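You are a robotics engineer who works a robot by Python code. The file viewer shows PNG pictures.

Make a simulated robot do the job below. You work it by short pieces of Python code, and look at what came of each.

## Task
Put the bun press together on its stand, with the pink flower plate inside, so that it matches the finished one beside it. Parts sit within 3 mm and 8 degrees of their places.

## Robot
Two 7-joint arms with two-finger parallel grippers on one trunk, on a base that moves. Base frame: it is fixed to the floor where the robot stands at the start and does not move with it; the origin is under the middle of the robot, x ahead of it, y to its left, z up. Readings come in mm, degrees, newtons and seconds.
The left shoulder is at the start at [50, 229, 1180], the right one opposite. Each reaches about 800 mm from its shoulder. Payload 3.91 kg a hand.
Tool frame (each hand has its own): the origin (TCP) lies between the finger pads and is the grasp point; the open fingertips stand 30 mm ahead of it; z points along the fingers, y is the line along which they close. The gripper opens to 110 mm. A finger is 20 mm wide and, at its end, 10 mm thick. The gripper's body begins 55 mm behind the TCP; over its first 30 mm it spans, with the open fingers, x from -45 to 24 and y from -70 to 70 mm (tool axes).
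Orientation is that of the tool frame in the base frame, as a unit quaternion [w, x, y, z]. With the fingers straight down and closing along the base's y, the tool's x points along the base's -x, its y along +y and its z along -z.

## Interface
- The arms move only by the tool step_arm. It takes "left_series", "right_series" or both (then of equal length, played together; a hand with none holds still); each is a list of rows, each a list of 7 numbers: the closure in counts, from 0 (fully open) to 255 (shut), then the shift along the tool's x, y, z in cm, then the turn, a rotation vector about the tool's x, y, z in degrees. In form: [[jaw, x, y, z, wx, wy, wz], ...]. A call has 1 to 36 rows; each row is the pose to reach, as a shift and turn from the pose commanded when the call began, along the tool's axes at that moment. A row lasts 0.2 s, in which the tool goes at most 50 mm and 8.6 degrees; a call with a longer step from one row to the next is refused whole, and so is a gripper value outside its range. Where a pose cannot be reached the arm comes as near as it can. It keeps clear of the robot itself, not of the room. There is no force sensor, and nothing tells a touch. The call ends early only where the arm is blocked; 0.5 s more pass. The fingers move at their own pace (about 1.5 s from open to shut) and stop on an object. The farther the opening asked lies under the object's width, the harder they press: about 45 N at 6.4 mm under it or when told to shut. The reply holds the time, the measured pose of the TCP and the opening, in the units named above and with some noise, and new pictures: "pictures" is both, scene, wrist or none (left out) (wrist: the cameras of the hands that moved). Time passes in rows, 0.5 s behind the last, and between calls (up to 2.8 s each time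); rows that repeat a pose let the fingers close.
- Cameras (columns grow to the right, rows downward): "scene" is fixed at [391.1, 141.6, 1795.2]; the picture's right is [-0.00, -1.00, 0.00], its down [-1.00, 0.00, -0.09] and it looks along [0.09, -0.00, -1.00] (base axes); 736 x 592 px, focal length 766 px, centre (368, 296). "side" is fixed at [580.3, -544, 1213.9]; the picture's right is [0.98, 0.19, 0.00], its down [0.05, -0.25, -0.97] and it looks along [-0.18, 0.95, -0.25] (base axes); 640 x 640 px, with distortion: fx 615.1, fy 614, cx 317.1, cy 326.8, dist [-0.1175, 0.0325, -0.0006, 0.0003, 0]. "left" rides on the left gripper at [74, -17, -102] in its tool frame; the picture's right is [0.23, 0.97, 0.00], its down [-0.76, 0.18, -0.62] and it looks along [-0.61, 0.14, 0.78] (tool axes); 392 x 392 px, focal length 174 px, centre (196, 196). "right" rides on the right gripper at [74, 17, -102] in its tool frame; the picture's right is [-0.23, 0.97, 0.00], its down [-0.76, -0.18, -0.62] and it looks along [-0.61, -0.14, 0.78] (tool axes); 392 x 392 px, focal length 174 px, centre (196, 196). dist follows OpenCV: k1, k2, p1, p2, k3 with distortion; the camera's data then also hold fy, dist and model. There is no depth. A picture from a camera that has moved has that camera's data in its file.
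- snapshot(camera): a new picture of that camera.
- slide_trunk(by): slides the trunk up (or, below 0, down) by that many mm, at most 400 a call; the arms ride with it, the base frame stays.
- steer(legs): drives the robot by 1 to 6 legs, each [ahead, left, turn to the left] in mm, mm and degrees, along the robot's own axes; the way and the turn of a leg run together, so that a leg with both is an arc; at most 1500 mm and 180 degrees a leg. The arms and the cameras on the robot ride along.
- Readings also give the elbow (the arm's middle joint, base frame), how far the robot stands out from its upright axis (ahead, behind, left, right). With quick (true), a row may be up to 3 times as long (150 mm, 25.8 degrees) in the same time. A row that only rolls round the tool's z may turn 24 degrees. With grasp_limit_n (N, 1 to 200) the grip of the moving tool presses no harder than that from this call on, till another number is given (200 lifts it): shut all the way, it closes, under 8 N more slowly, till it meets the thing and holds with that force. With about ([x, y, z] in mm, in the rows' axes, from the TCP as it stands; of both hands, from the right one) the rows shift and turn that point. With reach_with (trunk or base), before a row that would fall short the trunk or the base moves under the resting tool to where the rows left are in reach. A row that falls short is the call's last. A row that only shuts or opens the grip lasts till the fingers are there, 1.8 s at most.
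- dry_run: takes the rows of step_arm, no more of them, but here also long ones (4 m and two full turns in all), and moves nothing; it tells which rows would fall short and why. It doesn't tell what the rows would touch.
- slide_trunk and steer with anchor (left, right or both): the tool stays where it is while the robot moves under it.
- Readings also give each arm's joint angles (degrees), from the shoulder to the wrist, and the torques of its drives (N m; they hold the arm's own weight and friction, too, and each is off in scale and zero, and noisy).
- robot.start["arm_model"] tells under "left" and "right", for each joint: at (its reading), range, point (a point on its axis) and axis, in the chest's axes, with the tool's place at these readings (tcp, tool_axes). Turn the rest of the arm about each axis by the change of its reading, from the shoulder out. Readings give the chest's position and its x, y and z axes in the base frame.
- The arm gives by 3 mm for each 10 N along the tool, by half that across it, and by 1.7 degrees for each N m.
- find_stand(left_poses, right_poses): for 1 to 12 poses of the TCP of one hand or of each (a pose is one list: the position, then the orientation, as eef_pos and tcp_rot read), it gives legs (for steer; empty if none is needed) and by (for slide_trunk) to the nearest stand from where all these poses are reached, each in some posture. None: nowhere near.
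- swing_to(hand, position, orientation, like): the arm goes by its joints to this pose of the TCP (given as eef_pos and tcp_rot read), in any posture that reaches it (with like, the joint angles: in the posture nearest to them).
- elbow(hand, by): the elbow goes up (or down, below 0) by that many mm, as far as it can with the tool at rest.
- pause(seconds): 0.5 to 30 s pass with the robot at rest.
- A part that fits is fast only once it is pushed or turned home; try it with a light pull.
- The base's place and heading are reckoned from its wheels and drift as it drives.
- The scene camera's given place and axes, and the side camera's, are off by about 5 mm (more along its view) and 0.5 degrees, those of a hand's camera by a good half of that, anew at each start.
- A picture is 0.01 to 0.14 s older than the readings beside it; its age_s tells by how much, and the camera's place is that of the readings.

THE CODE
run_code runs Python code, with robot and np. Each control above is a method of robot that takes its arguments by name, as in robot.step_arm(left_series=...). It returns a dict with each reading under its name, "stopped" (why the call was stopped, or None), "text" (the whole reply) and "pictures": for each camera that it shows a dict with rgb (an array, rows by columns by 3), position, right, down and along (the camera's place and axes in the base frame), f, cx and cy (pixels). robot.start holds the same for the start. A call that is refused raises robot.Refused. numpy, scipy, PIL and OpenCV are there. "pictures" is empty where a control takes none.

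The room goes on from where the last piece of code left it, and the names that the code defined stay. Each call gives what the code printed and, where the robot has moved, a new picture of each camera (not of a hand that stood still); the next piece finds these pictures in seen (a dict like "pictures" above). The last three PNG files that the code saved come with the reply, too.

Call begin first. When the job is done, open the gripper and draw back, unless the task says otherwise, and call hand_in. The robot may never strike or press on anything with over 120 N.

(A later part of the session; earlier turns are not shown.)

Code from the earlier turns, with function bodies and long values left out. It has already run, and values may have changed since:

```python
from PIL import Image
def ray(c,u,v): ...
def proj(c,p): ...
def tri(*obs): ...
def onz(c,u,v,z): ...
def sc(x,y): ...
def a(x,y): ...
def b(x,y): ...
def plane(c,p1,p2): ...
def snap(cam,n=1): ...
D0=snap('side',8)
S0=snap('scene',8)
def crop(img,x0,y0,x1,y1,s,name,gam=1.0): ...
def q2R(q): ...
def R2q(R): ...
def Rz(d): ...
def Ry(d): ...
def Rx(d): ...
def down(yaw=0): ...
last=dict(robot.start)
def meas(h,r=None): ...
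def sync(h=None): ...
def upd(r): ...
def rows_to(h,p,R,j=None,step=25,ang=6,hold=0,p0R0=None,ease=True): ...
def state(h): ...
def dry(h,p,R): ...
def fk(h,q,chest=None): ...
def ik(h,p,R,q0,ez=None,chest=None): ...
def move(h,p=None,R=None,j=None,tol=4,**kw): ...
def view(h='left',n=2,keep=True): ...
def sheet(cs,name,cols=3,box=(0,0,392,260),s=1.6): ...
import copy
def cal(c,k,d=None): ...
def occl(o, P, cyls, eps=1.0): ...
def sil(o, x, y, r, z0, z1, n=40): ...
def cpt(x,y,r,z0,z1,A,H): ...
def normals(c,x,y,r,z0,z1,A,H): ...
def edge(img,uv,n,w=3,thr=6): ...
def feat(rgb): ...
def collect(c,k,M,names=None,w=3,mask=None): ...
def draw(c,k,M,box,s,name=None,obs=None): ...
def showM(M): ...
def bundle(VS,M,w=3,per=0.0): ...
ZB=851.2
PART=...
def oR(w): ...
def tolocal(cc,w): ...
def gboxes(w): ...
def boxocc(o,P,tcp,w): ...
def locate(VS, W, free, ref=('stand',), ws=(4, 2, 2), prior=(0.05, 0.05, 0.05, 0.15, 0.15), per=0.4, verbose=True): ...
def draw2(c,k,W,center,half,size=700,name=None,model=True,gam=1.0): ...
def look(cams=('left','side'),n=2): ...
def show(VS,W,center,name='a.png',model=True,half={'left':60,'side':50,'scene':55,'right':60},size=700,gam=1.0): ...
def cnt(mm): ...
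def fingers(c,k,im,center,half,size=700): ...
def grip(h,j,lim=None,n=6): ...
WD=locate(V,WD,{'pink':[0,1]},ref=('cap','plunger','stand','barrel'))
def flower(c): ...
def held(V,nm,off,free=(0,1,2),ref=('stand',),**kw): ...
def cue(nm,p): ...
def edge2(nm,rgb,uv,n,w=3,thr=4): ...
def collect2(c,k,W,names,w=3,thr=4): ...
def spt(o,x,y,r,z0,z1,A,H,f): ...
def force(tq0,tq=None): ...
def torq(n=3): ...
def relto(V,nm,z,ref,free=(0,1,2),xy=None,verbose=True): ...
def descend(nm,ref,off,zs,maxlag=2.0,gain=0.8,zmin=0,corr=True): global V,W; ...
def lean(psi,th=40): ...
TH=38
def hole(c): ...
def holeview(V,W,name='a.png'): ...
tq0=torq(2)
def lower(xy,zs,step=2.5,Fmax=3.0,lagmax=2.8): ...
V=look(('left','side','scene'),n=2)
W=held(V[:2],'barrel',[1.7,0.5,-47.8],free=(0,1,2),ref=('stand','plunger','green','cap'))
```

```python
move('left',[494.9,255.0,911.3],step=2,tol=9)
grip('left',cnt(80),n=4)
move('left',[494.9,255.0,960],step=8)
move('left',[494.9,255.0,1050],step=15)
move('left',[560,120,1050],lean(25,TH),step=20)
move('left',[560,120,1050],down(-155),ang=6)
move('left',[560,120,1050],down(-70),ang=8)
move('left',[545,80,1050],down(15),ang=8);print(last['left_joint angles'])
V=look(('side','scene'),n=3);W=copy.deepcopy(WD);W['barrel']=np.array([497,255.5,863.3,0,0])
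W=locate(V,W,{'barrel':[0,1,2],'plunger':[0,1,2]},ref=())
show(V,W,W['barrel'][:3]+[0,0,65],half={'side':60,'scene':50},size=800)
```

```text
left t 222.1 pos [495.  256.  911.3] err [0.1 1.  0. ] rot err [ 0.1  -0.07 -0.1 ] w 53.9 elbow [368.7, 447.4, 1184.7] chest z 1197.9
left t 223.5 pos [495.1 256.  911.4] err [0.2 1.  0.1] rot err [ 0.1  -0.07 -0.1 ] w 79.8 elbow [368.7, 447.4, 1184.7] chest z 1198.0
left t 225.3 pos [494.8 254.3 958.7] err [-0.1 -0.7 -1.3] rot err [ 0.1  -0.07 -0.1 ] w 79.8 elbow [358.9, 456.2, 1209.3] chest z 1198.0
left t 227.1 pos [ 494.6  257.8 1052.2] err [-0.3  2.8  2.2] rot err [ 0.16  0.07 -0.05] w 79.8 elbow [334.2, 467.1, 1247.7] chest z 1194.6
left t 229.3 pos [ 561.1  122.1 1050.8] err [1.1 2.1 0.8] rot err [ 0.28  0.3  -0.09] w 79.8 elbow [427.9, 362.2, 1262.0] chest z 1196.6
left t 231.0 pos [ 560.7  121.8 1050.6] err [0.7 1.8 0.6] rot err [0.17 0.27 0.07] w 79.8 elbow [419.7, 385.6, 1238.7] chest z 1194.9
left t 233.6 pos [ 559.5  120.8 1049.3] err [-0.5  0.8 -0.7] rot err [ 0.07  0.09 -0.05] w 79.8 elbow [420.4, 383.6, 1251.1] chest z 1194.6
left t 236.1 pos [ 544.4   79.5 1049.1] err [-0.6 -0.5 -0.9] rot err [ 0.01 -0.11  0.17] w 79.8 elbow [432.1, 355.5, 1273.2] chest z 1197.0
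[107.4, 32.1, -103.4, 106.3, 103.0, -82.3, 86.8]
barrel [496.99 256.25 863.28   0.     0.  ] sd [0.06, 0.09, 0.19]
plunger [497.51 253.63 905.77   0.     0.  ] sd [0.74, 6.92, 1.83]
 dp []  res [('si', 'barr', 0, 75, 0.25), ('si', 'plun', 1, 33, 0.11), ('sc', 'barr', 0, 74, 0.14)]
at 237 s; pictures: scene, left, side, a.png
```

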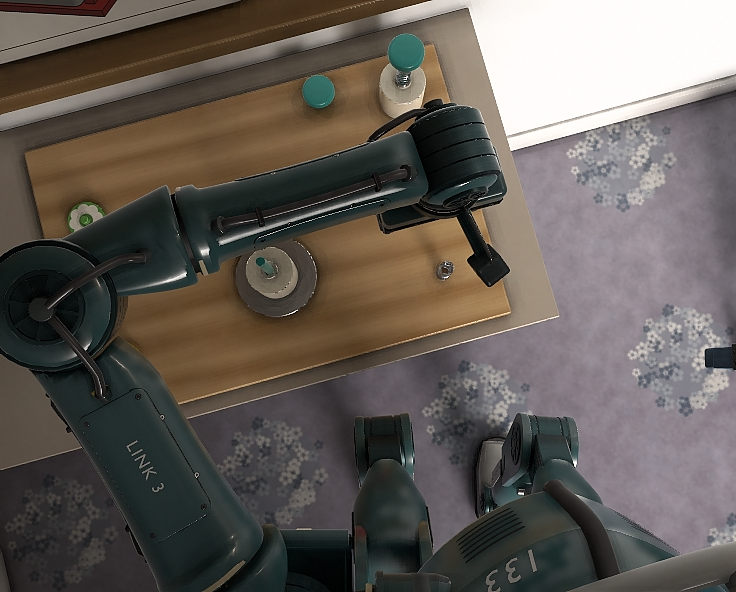

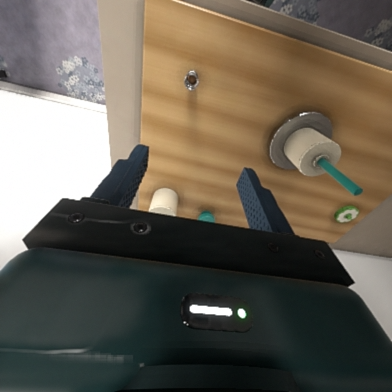

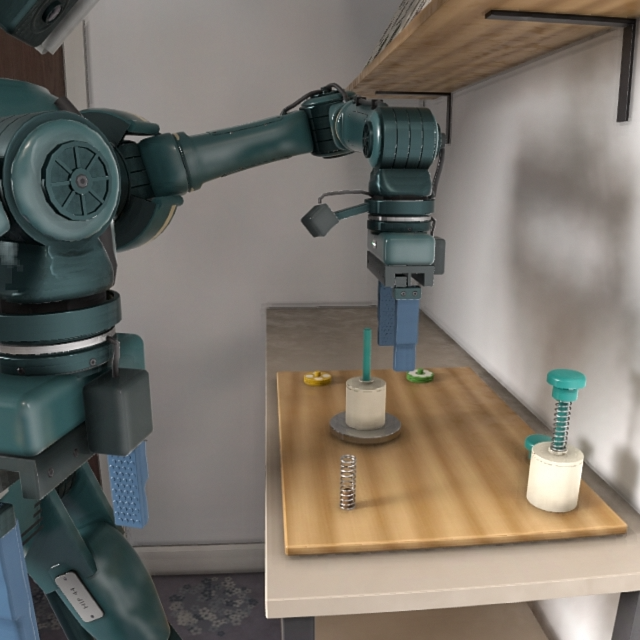

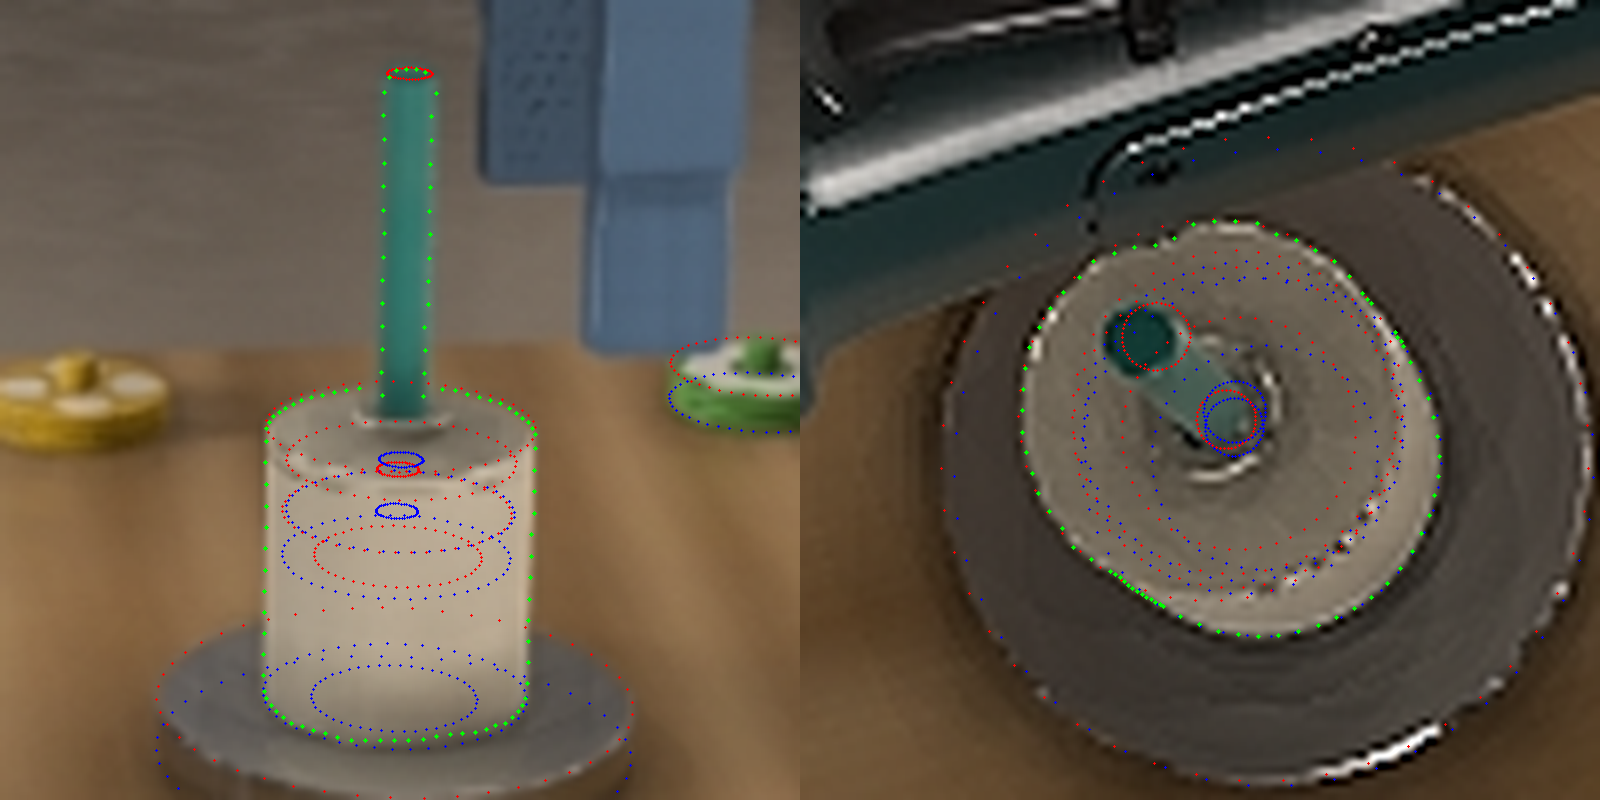

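```python
WD['barrel']=np.array([497,256.2,863.3,0,0]);WD['plunger']=np.array([497.1,256.0,905.3,0,0])
PART['plunger']=([[23.6,0,11.2],[4.9,11.2,93.6]],1.5)
r=upd(robot.elbow(hand='left',by=-60));state('left')
move('left',[501.5,51,960],j=cnt(40),step=15)
V=look(n=3)
W=copy.deepcopy(WD);V[0][0]['dp']=np.zeros(3);V[1][0]['dp']=np.zeros(3)
show([V[0],(D0,'side'),(S0,'scene')],W,W['spring'][:3]+[0,0,30],half={'left':25,'side':34,'scene':15},size=620)
show([V[0],(D0,'side'),(S0,'scene')],W,W['spring'][:3]+[0,0,30],'b.png',half={'left':25,'side':34,'scene':15},size=620,model=False)
```

```text
left t 237.7 pos [ 544.3   81.1 1046.5] err [-0.7  1.1 -3.5] rot err [ 0.01 -0.11  0.06] w 79.8 elbow [439.6, 361.6, 1210.5] chest z 1199.0
left t 239.4 pos [501.2  51.3 959.2] err [-0.3  0.3 -0.8] rot err [ 0.16 -0.33  0.06] w 40.6 elbow [445.0, 346.3, 1175.4] chest z 1199.1
at 240 s; pictures: scene, left, side, a.png, b.png
```

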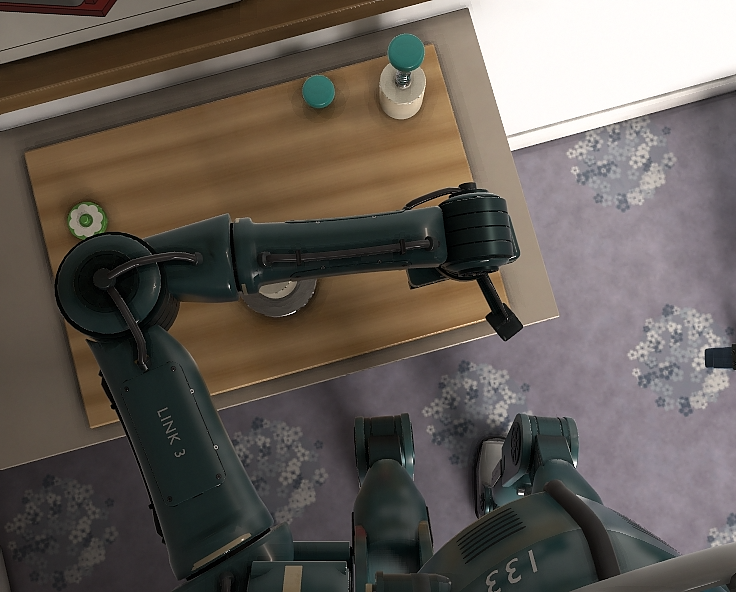

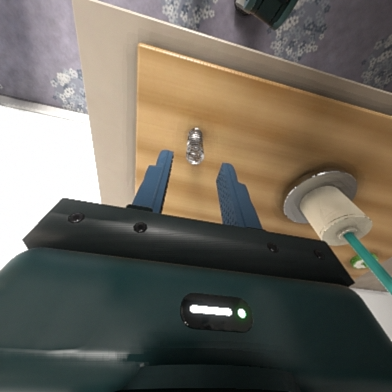

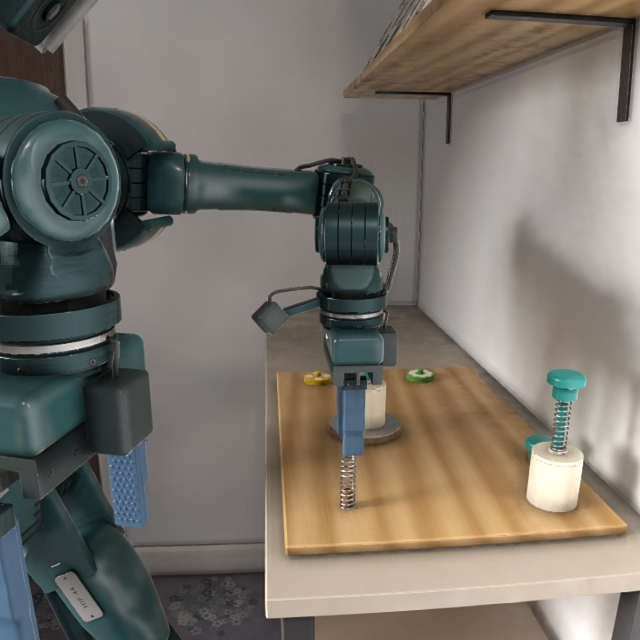

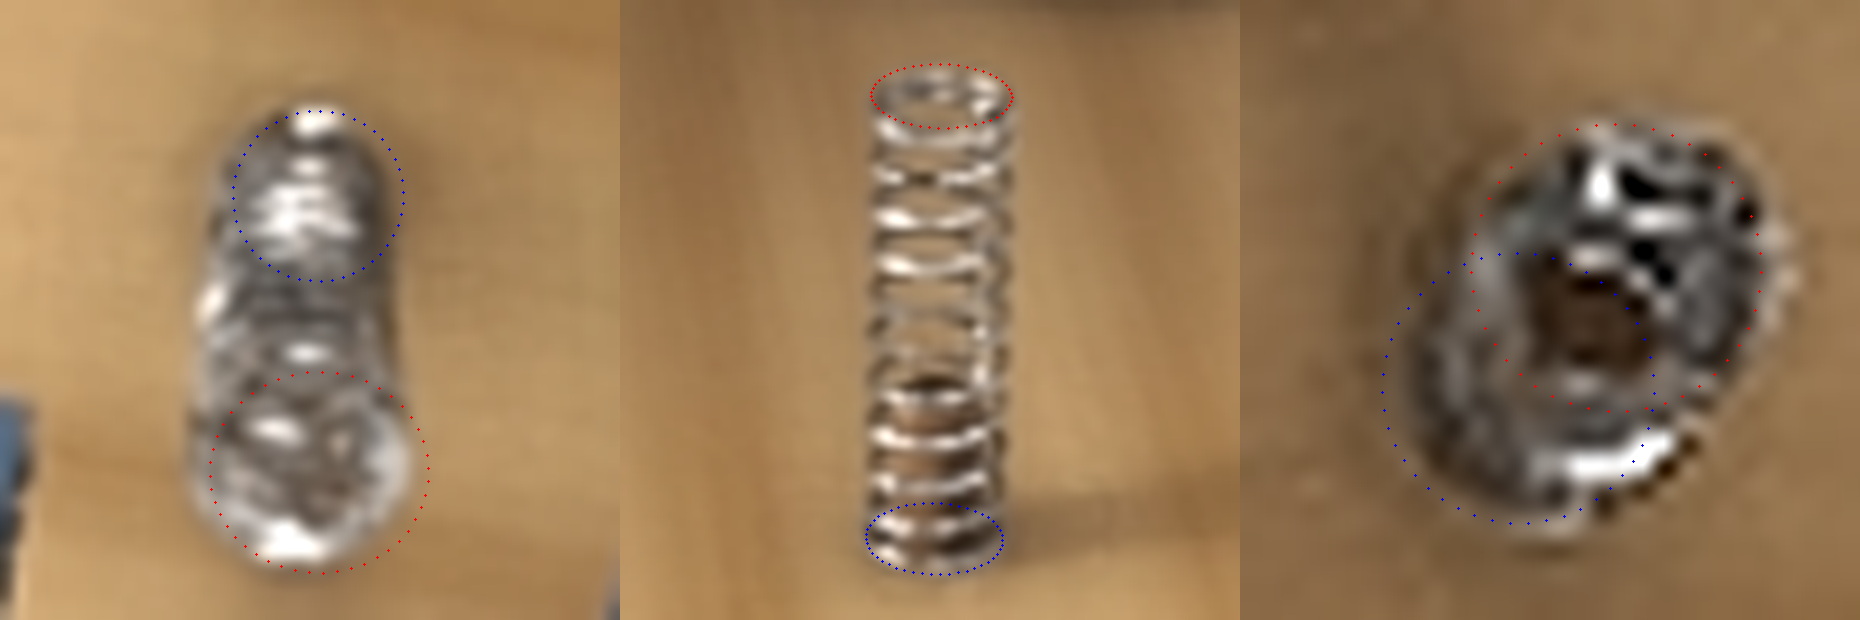

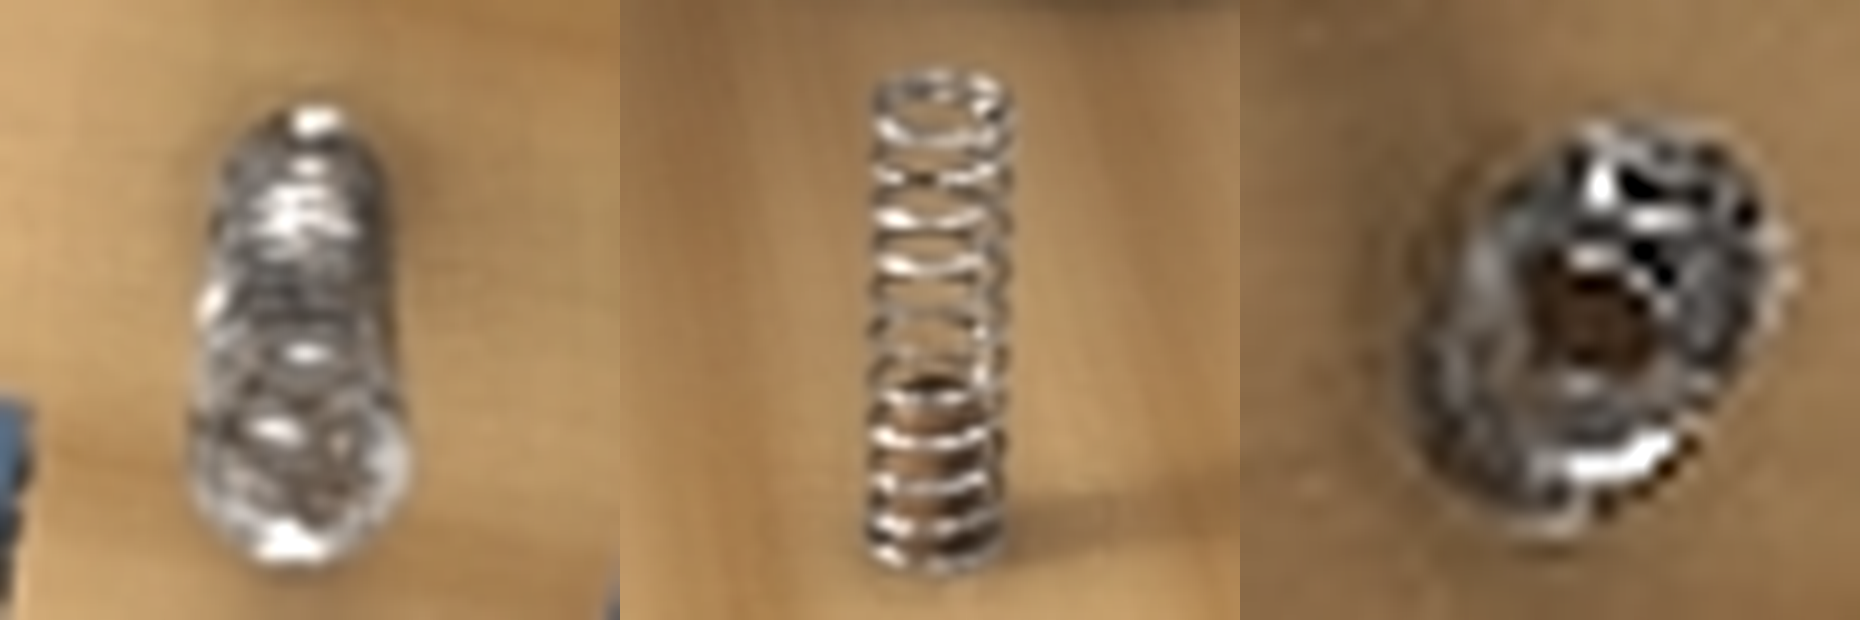

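```python
PART['spring']=([[8.3,0,58]],0.8);WD['spring']=np.array([501.8,49.7,ZB,0,0])
move('left',[501.5,49.7,912],j=cnt(30),step=8)
V=look(n=2)
ce=WD['spring'][:3]+[0,0,35]
Image.fromarray(np.hstack([fingers(c,k,draw2(c,k,WD,ce,h,800),ce,h,800) for (c,k),h in zip(V,(36,40))])).save('a.png')
```

```text
left t 241.7 pos [501.7  49.7 912.2] err [0.2 0.  0.2] rot err [ 0.16 -0.33  0.17] w 30.6 elbow [447.5, 343.0, 1149.9] chest z 1199.1
at 242 s; pictures: scene, left, side, a.png
```

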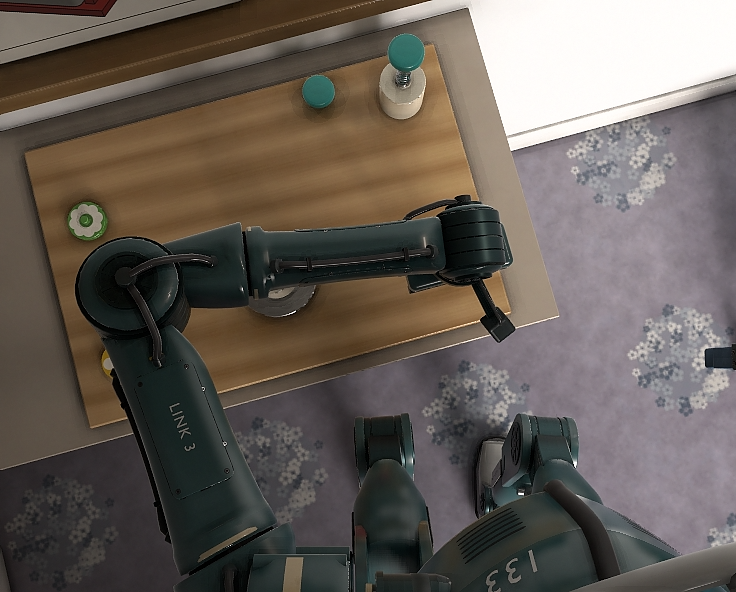

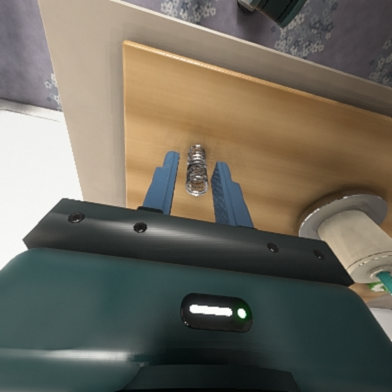

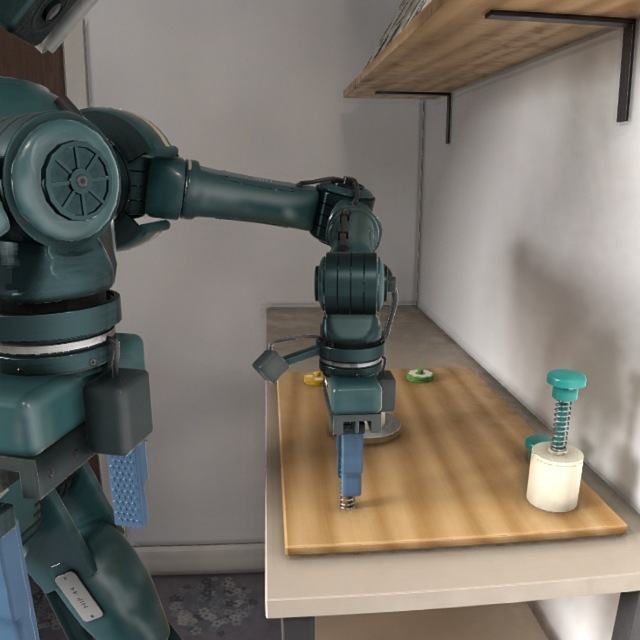

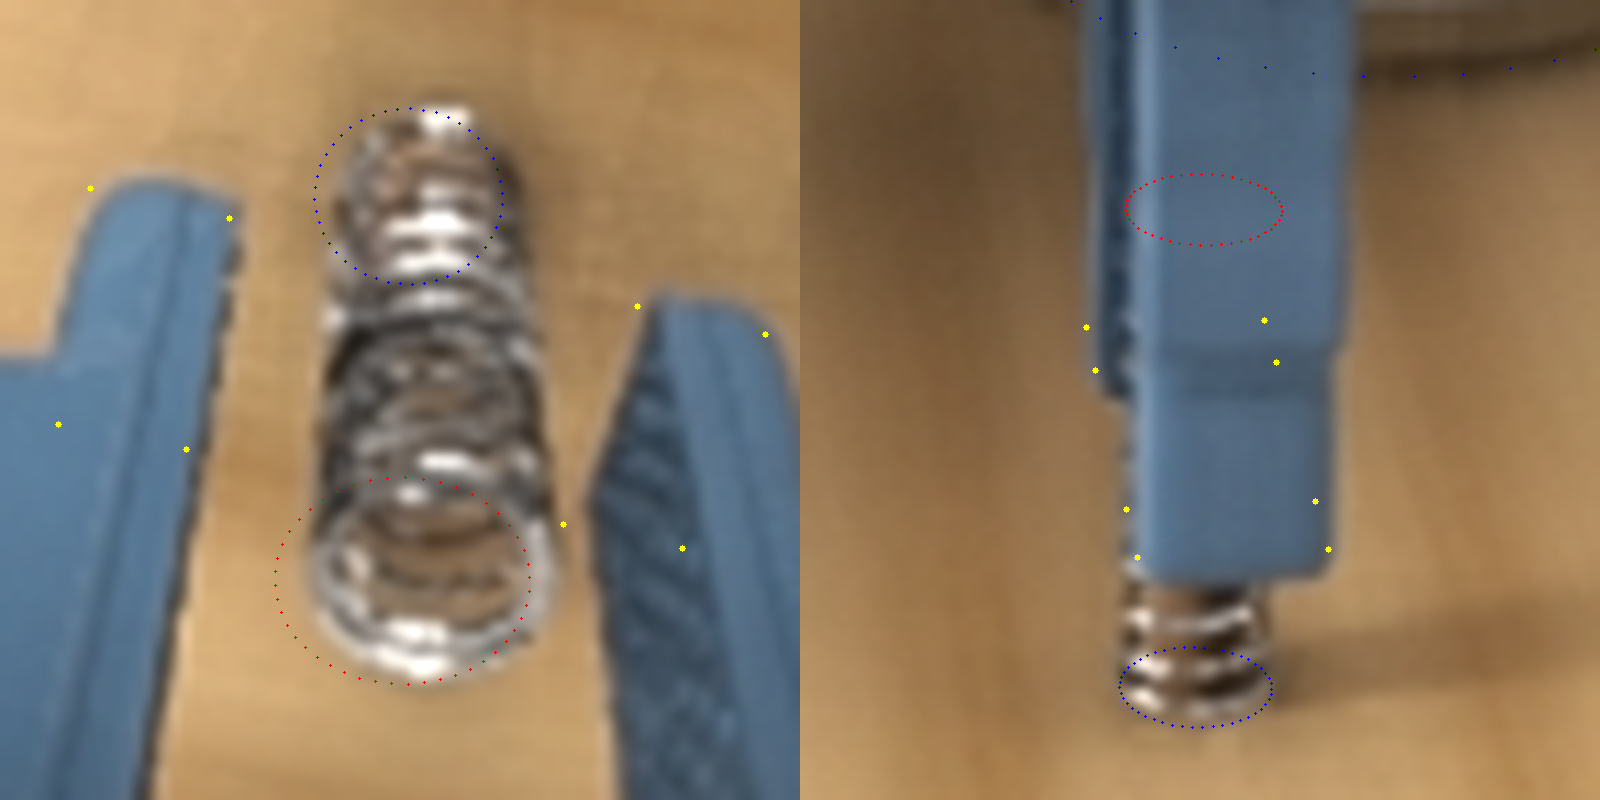

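```python
move('left',[501.4,50.7,912],step=2)
grip('left',cnt(23),n=2)
grip('left',255,15)
Va=look()
move('left',[501.4,50.7,918],step=2)
Vb=look()
ims=[]
for V in(Va,Vb):
    ims.append(np.vstack([draw2(c,k,WD,np.array([501.8,50.7,ZB+35+ (0 if V is Va or k=='side' else 6)]),h,560,model=False) for (c,k),h in zip(V,(36,40))]));print(V[0][0]['ljaw'])
Image.fromarray(np.hstack(ims)).save('a.png')
```

```text
left t 242.9 pos [501.8  52.2 910.7] err [ 0.4  1.5 -1.3] rot err [ 0.16 -0.33  0.06] w 30.6 elbow [443.6, 342.7, 1150.9] chest z 1199.1
left t 243.7 pos [502.   52.2 910.7] err [ 0.6  1.5 -1.3] rot err [ 0.16 -0.33  0.17] w 22.8 elbow [443.6, 342.7, 1150.9] chest z 1199.1
left t 245.5 pos [502.   52.1 910.8] err [ 0.6  1.4 -1.2] rot err [ 0.03 -0.23  0.17] w 17.3 elbow [443.6, 342.7, 1150.9] chest z 1199.1
left t 246.9 pos [502.1  51.  916.9] err [ 0.7  0.3 -1.1] rot err [ 0.04 -0.34  0.17] w 17.3 elbow [449.2, 341.5, 1152.8] chest z 1199.1
17.3
17.3
at 247 s; pictures: scene, left, side, a.png
```

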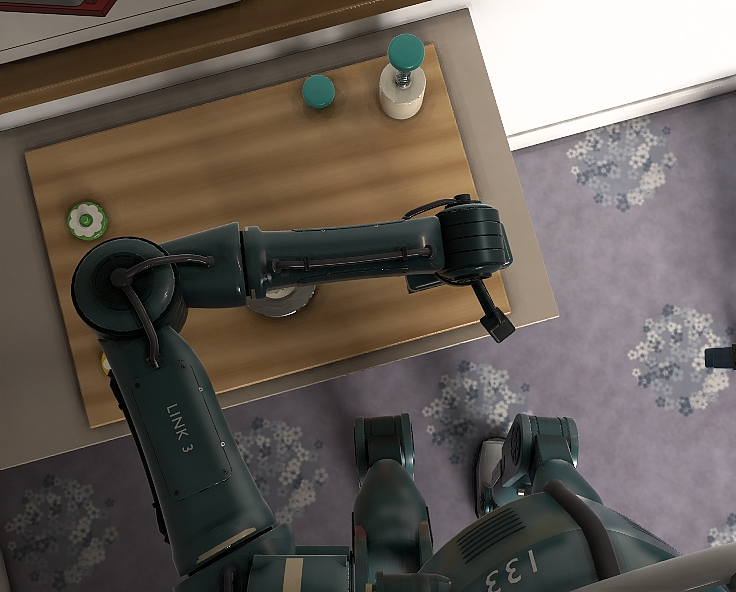

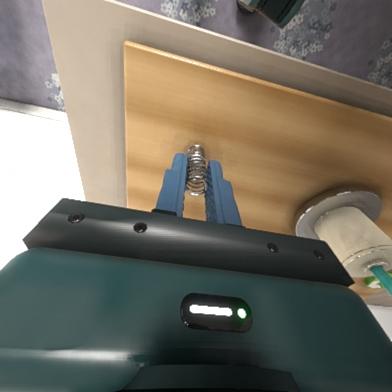

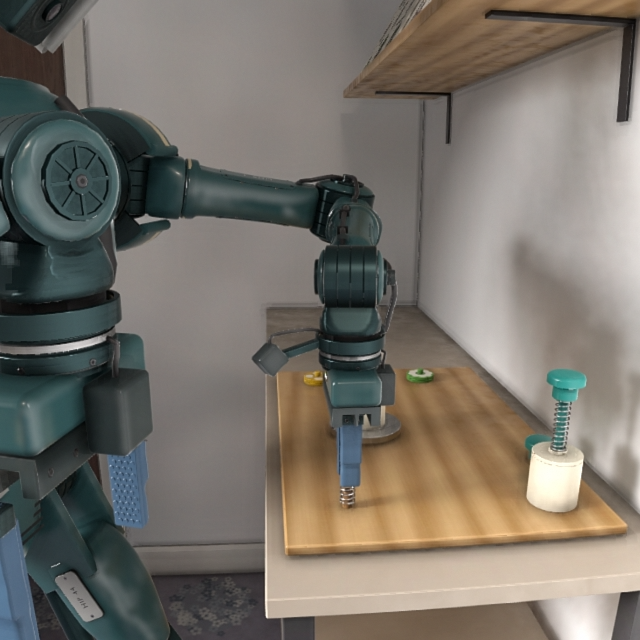

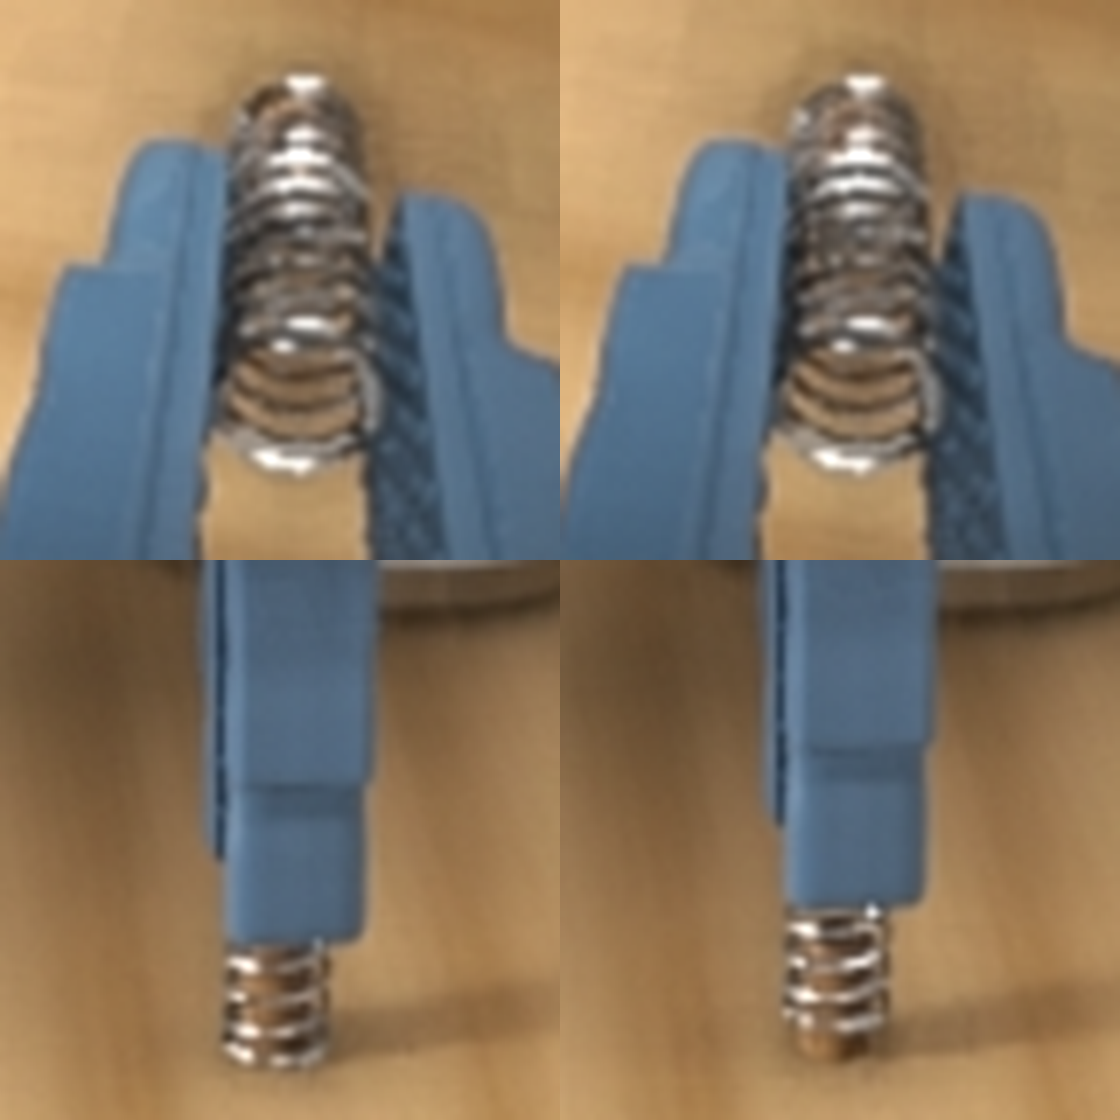

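```python
move('left',[501.4,50.7,945],step=4)
move('left',[501.4,50.7,1072],step=15)
WD.pop('spring',None)
move('left',[496.5,255.6,1072],step=14)
move('left',[496.5,255.6,1065],step=3)
V=look(('left','side','scene'),n=3)
W=locate(V[:2],WD,{'stand':[2]},ref=('barrel','plunger','green','cap'),per=np.array([.3,.3,1]))
W['spring']=np.array([497.1,256,1004.3,0,0])
show(V[:2],W,[497,256,1005],half={'left':32,'side':24,'scene':15},size=800)
show(V[:2],W,[497,256,1005],'b.png',half={'left':32,'side':24,'scene':15},size=800,model=False)
```

```text
left t 249.2 pos [501.5  51.4 944.6] err [ 0.1  0.7 -0.4] rot err [ 0.04 -0.34  0.06] w 17.3 elbow [449.1, 344.2, 1166.1] chest z 1199.1
left t 251.4 pos [ 502.9   51.7 1070.8] err [ 1.5  1.  -1.2] rot err [-0.03  0.23 -0.05] w 17.3 elbow [447.4, 344.5, 1228.2] chest z 1198.6
left t 254.8 pos [ 497.3  257.3 1070.3] err [ 0.8  1.7 -1.7] rot err [-0.03  0.23 -0.05] w 17.3 elbow [310.3, 486.5, 1212.3] chest z 1195.5
left t 255.7 pos [ 498.   256.2 1064.6] err [ 1.5  0.6 -0.4] rot err [-0.03  0.23 -0.05] w 17.3 elbow [312.1, 482.2, 1208.7] chest z 1195.5
stand [496.95 255.8  851.66   0.     0.  ] sd [0.21]
 dp [array([0.2, 0.3, 0.2])]  res [('le', 'stan', 0, 57, 0.47), ('si', 'stan', 0, 21, 0.18)]
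at 256 s; pictures: scene, left, side, a.png, b.png
```

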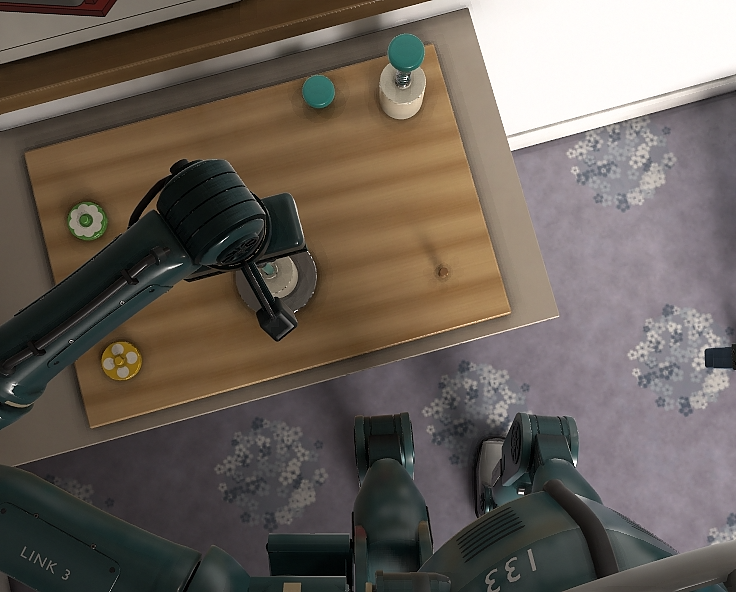

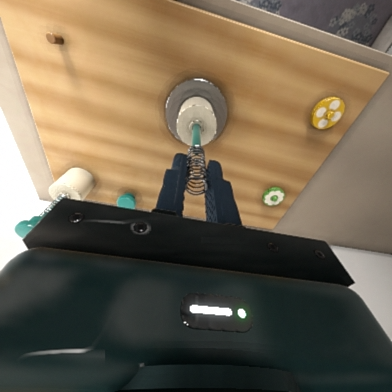

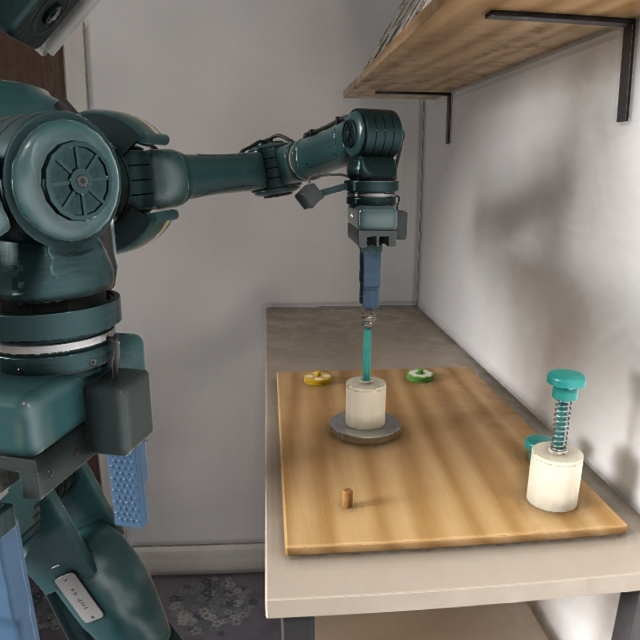

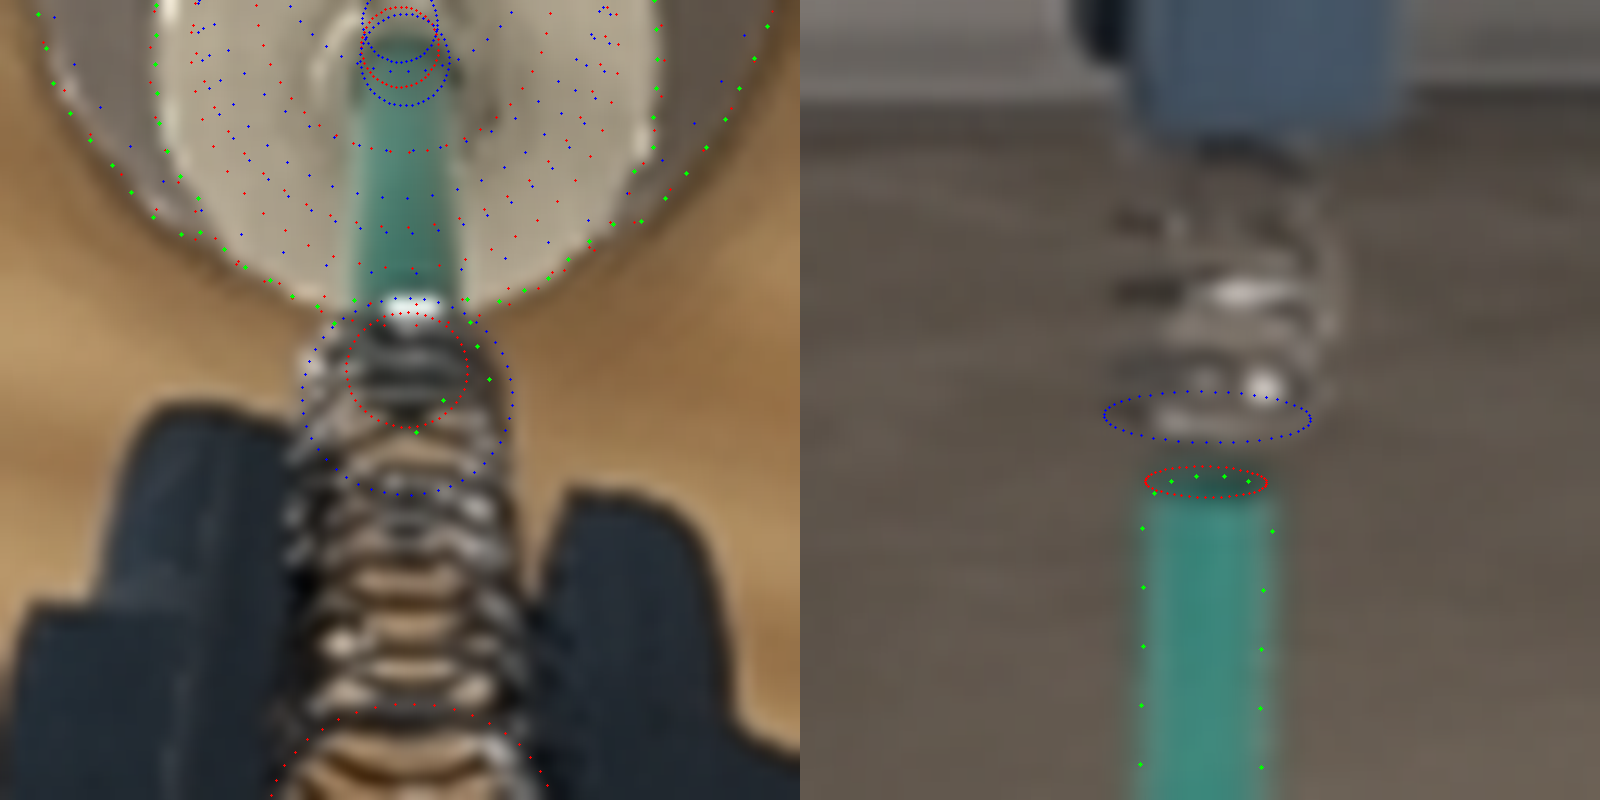

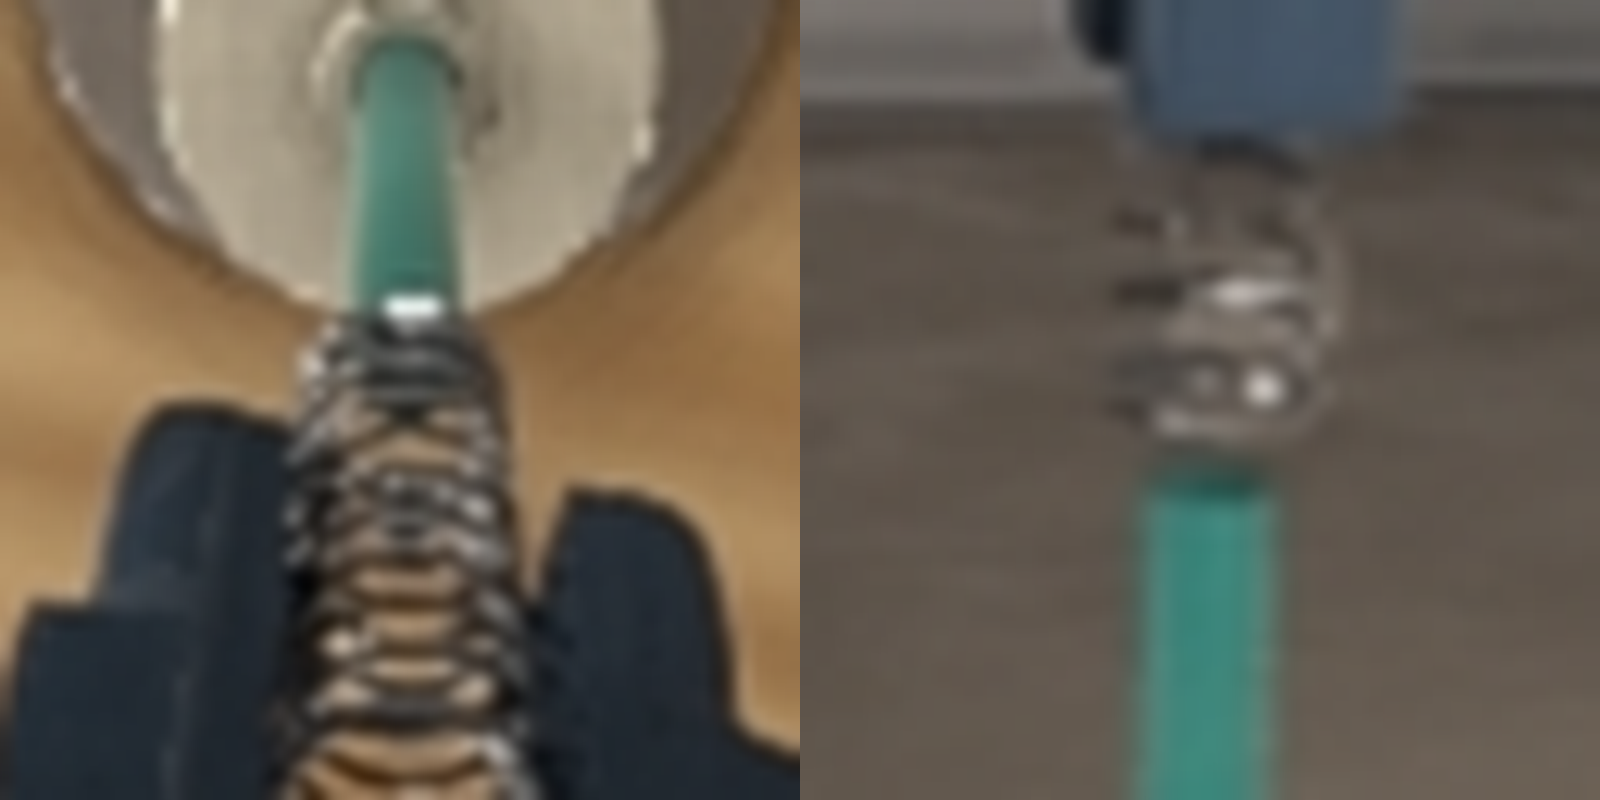

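```python
move('left',[495.6,255.8,1063],step=2)
tq0=torq(2)
ok=lower([495.6,255.8],[1060.5,1058,1055,1050],step=1.5)
V=look(n=2)
show(V[:2],W,[497,256,1000],'b.png',half={'left':32,'side':24,'scene':15},size=700,model=False)
```

```text
left t 256.9 pos [ 497.   256.6 1063.5] err [1.4 0.8 0.5] rot err [-0.01  0.11 -0.05] w 17.3 elbow [308.9, 486.8, 1212.0] chest z 1195.5
1060.5 [495.4, 255.7, 1059.8] F [ 0.4 -0.8 -0.1] 17.3
1058 [496.2, 254.8, 1058.4] F [ 1.7 -0.5  2.2] 17.3
1055 [495.9, 256.4, 1055.7] F [ 0.8 -0.5 -0.3] 17.3
1050 [496.2, 255.5, 1049.3] F [ 0.7  0.7 -0.4] 17.3
at 264 s; pictures: scene, left, side, b.png
```

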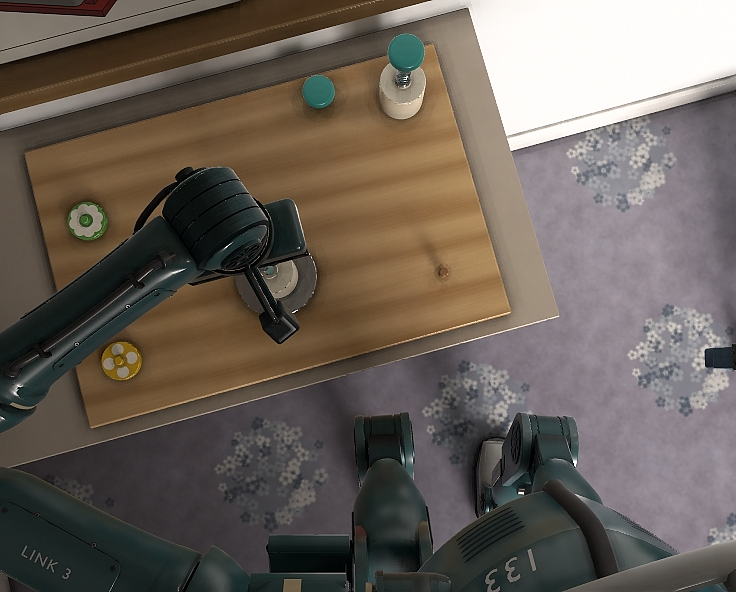

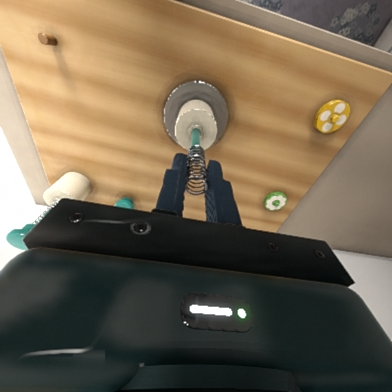

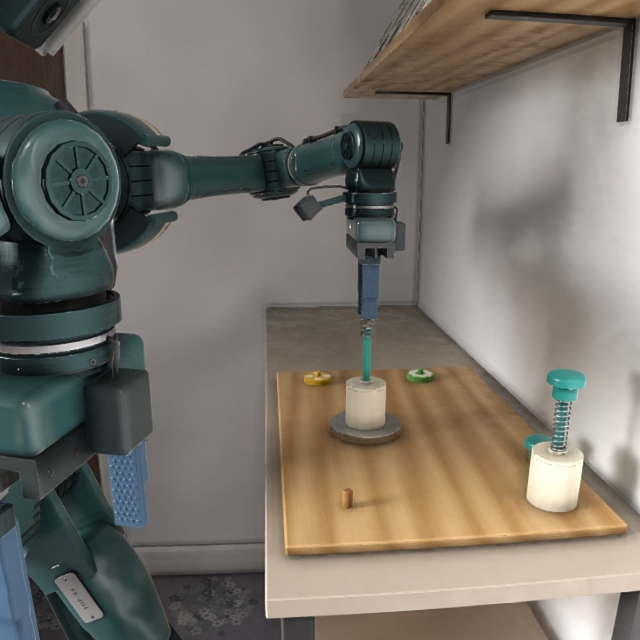

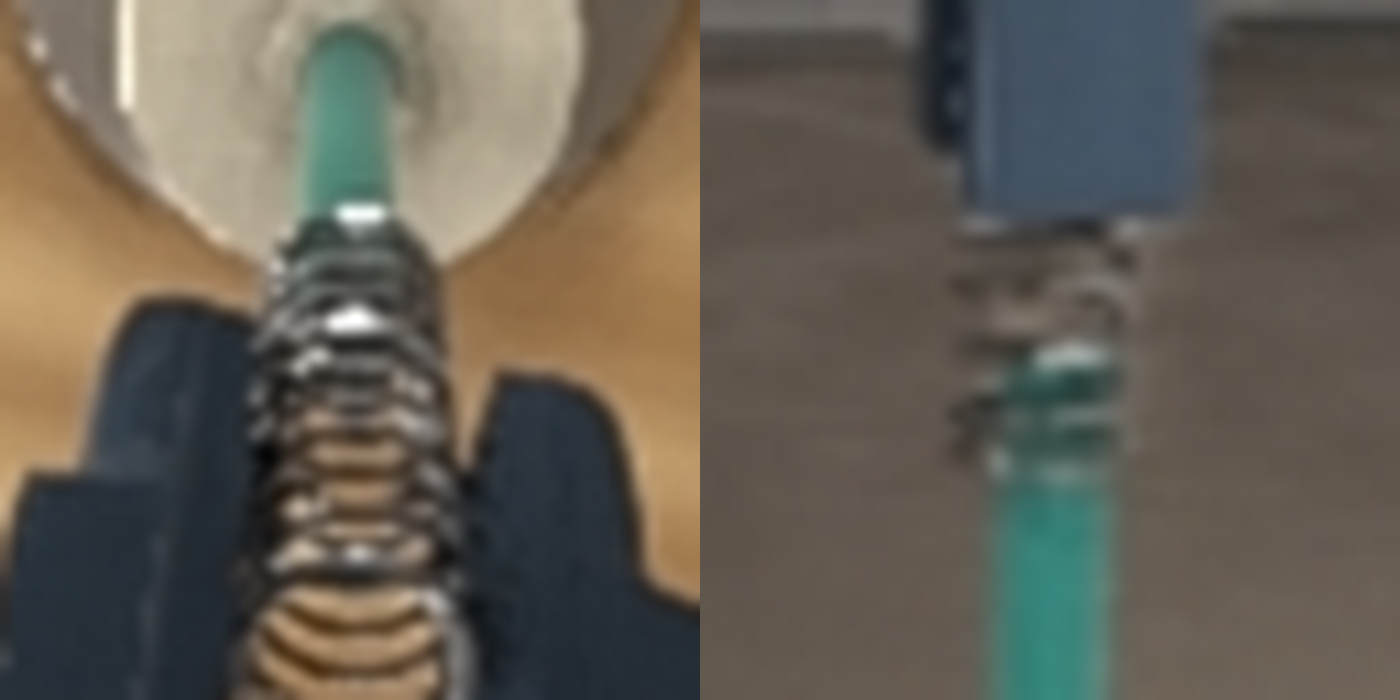

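```python
ok=lower([496.1,255.5],[1040,1028,1016,1005,996,991,989,987.8],step=3)
V=look(n=2)
show(V[:2],W,[497,256,940],'b.png',half={'left':45,'side':32,'scene':15},size=700,model=False)
```

```text
1040 [496.2, 256.4, 1040.0] F [ 1.6 -1.3 -1.1] 17.3
1028 [497.9, 255.5, 1027.2] F [ 1.6 -1.2 -0.8] 17.3
1016 [496.2, 255.4, 1016.1] F [ 2.5 -0.8 -1.5] 17.3
1005 [496.9, 255.5, 1004.2] F [ 2.6 -1.2 -2.3] 17.3
996 [498.4, 255.5, 995.6] F [ 3.2 -1.9 -2.6] 17.3
991 [495.6, 254.4, 991.3] F [ 3.6 -2.7 -2.7] 17.3
989 [495.6, 255.4, 989.2] F [ 3.2 -0.7 -2.4] 17.3
987.8 [495.7, 256.4, 989.0] F [ 3.9 -2.2 -2.4] 17.3
at 276 s; pictures: scene, left, side, b.png
```

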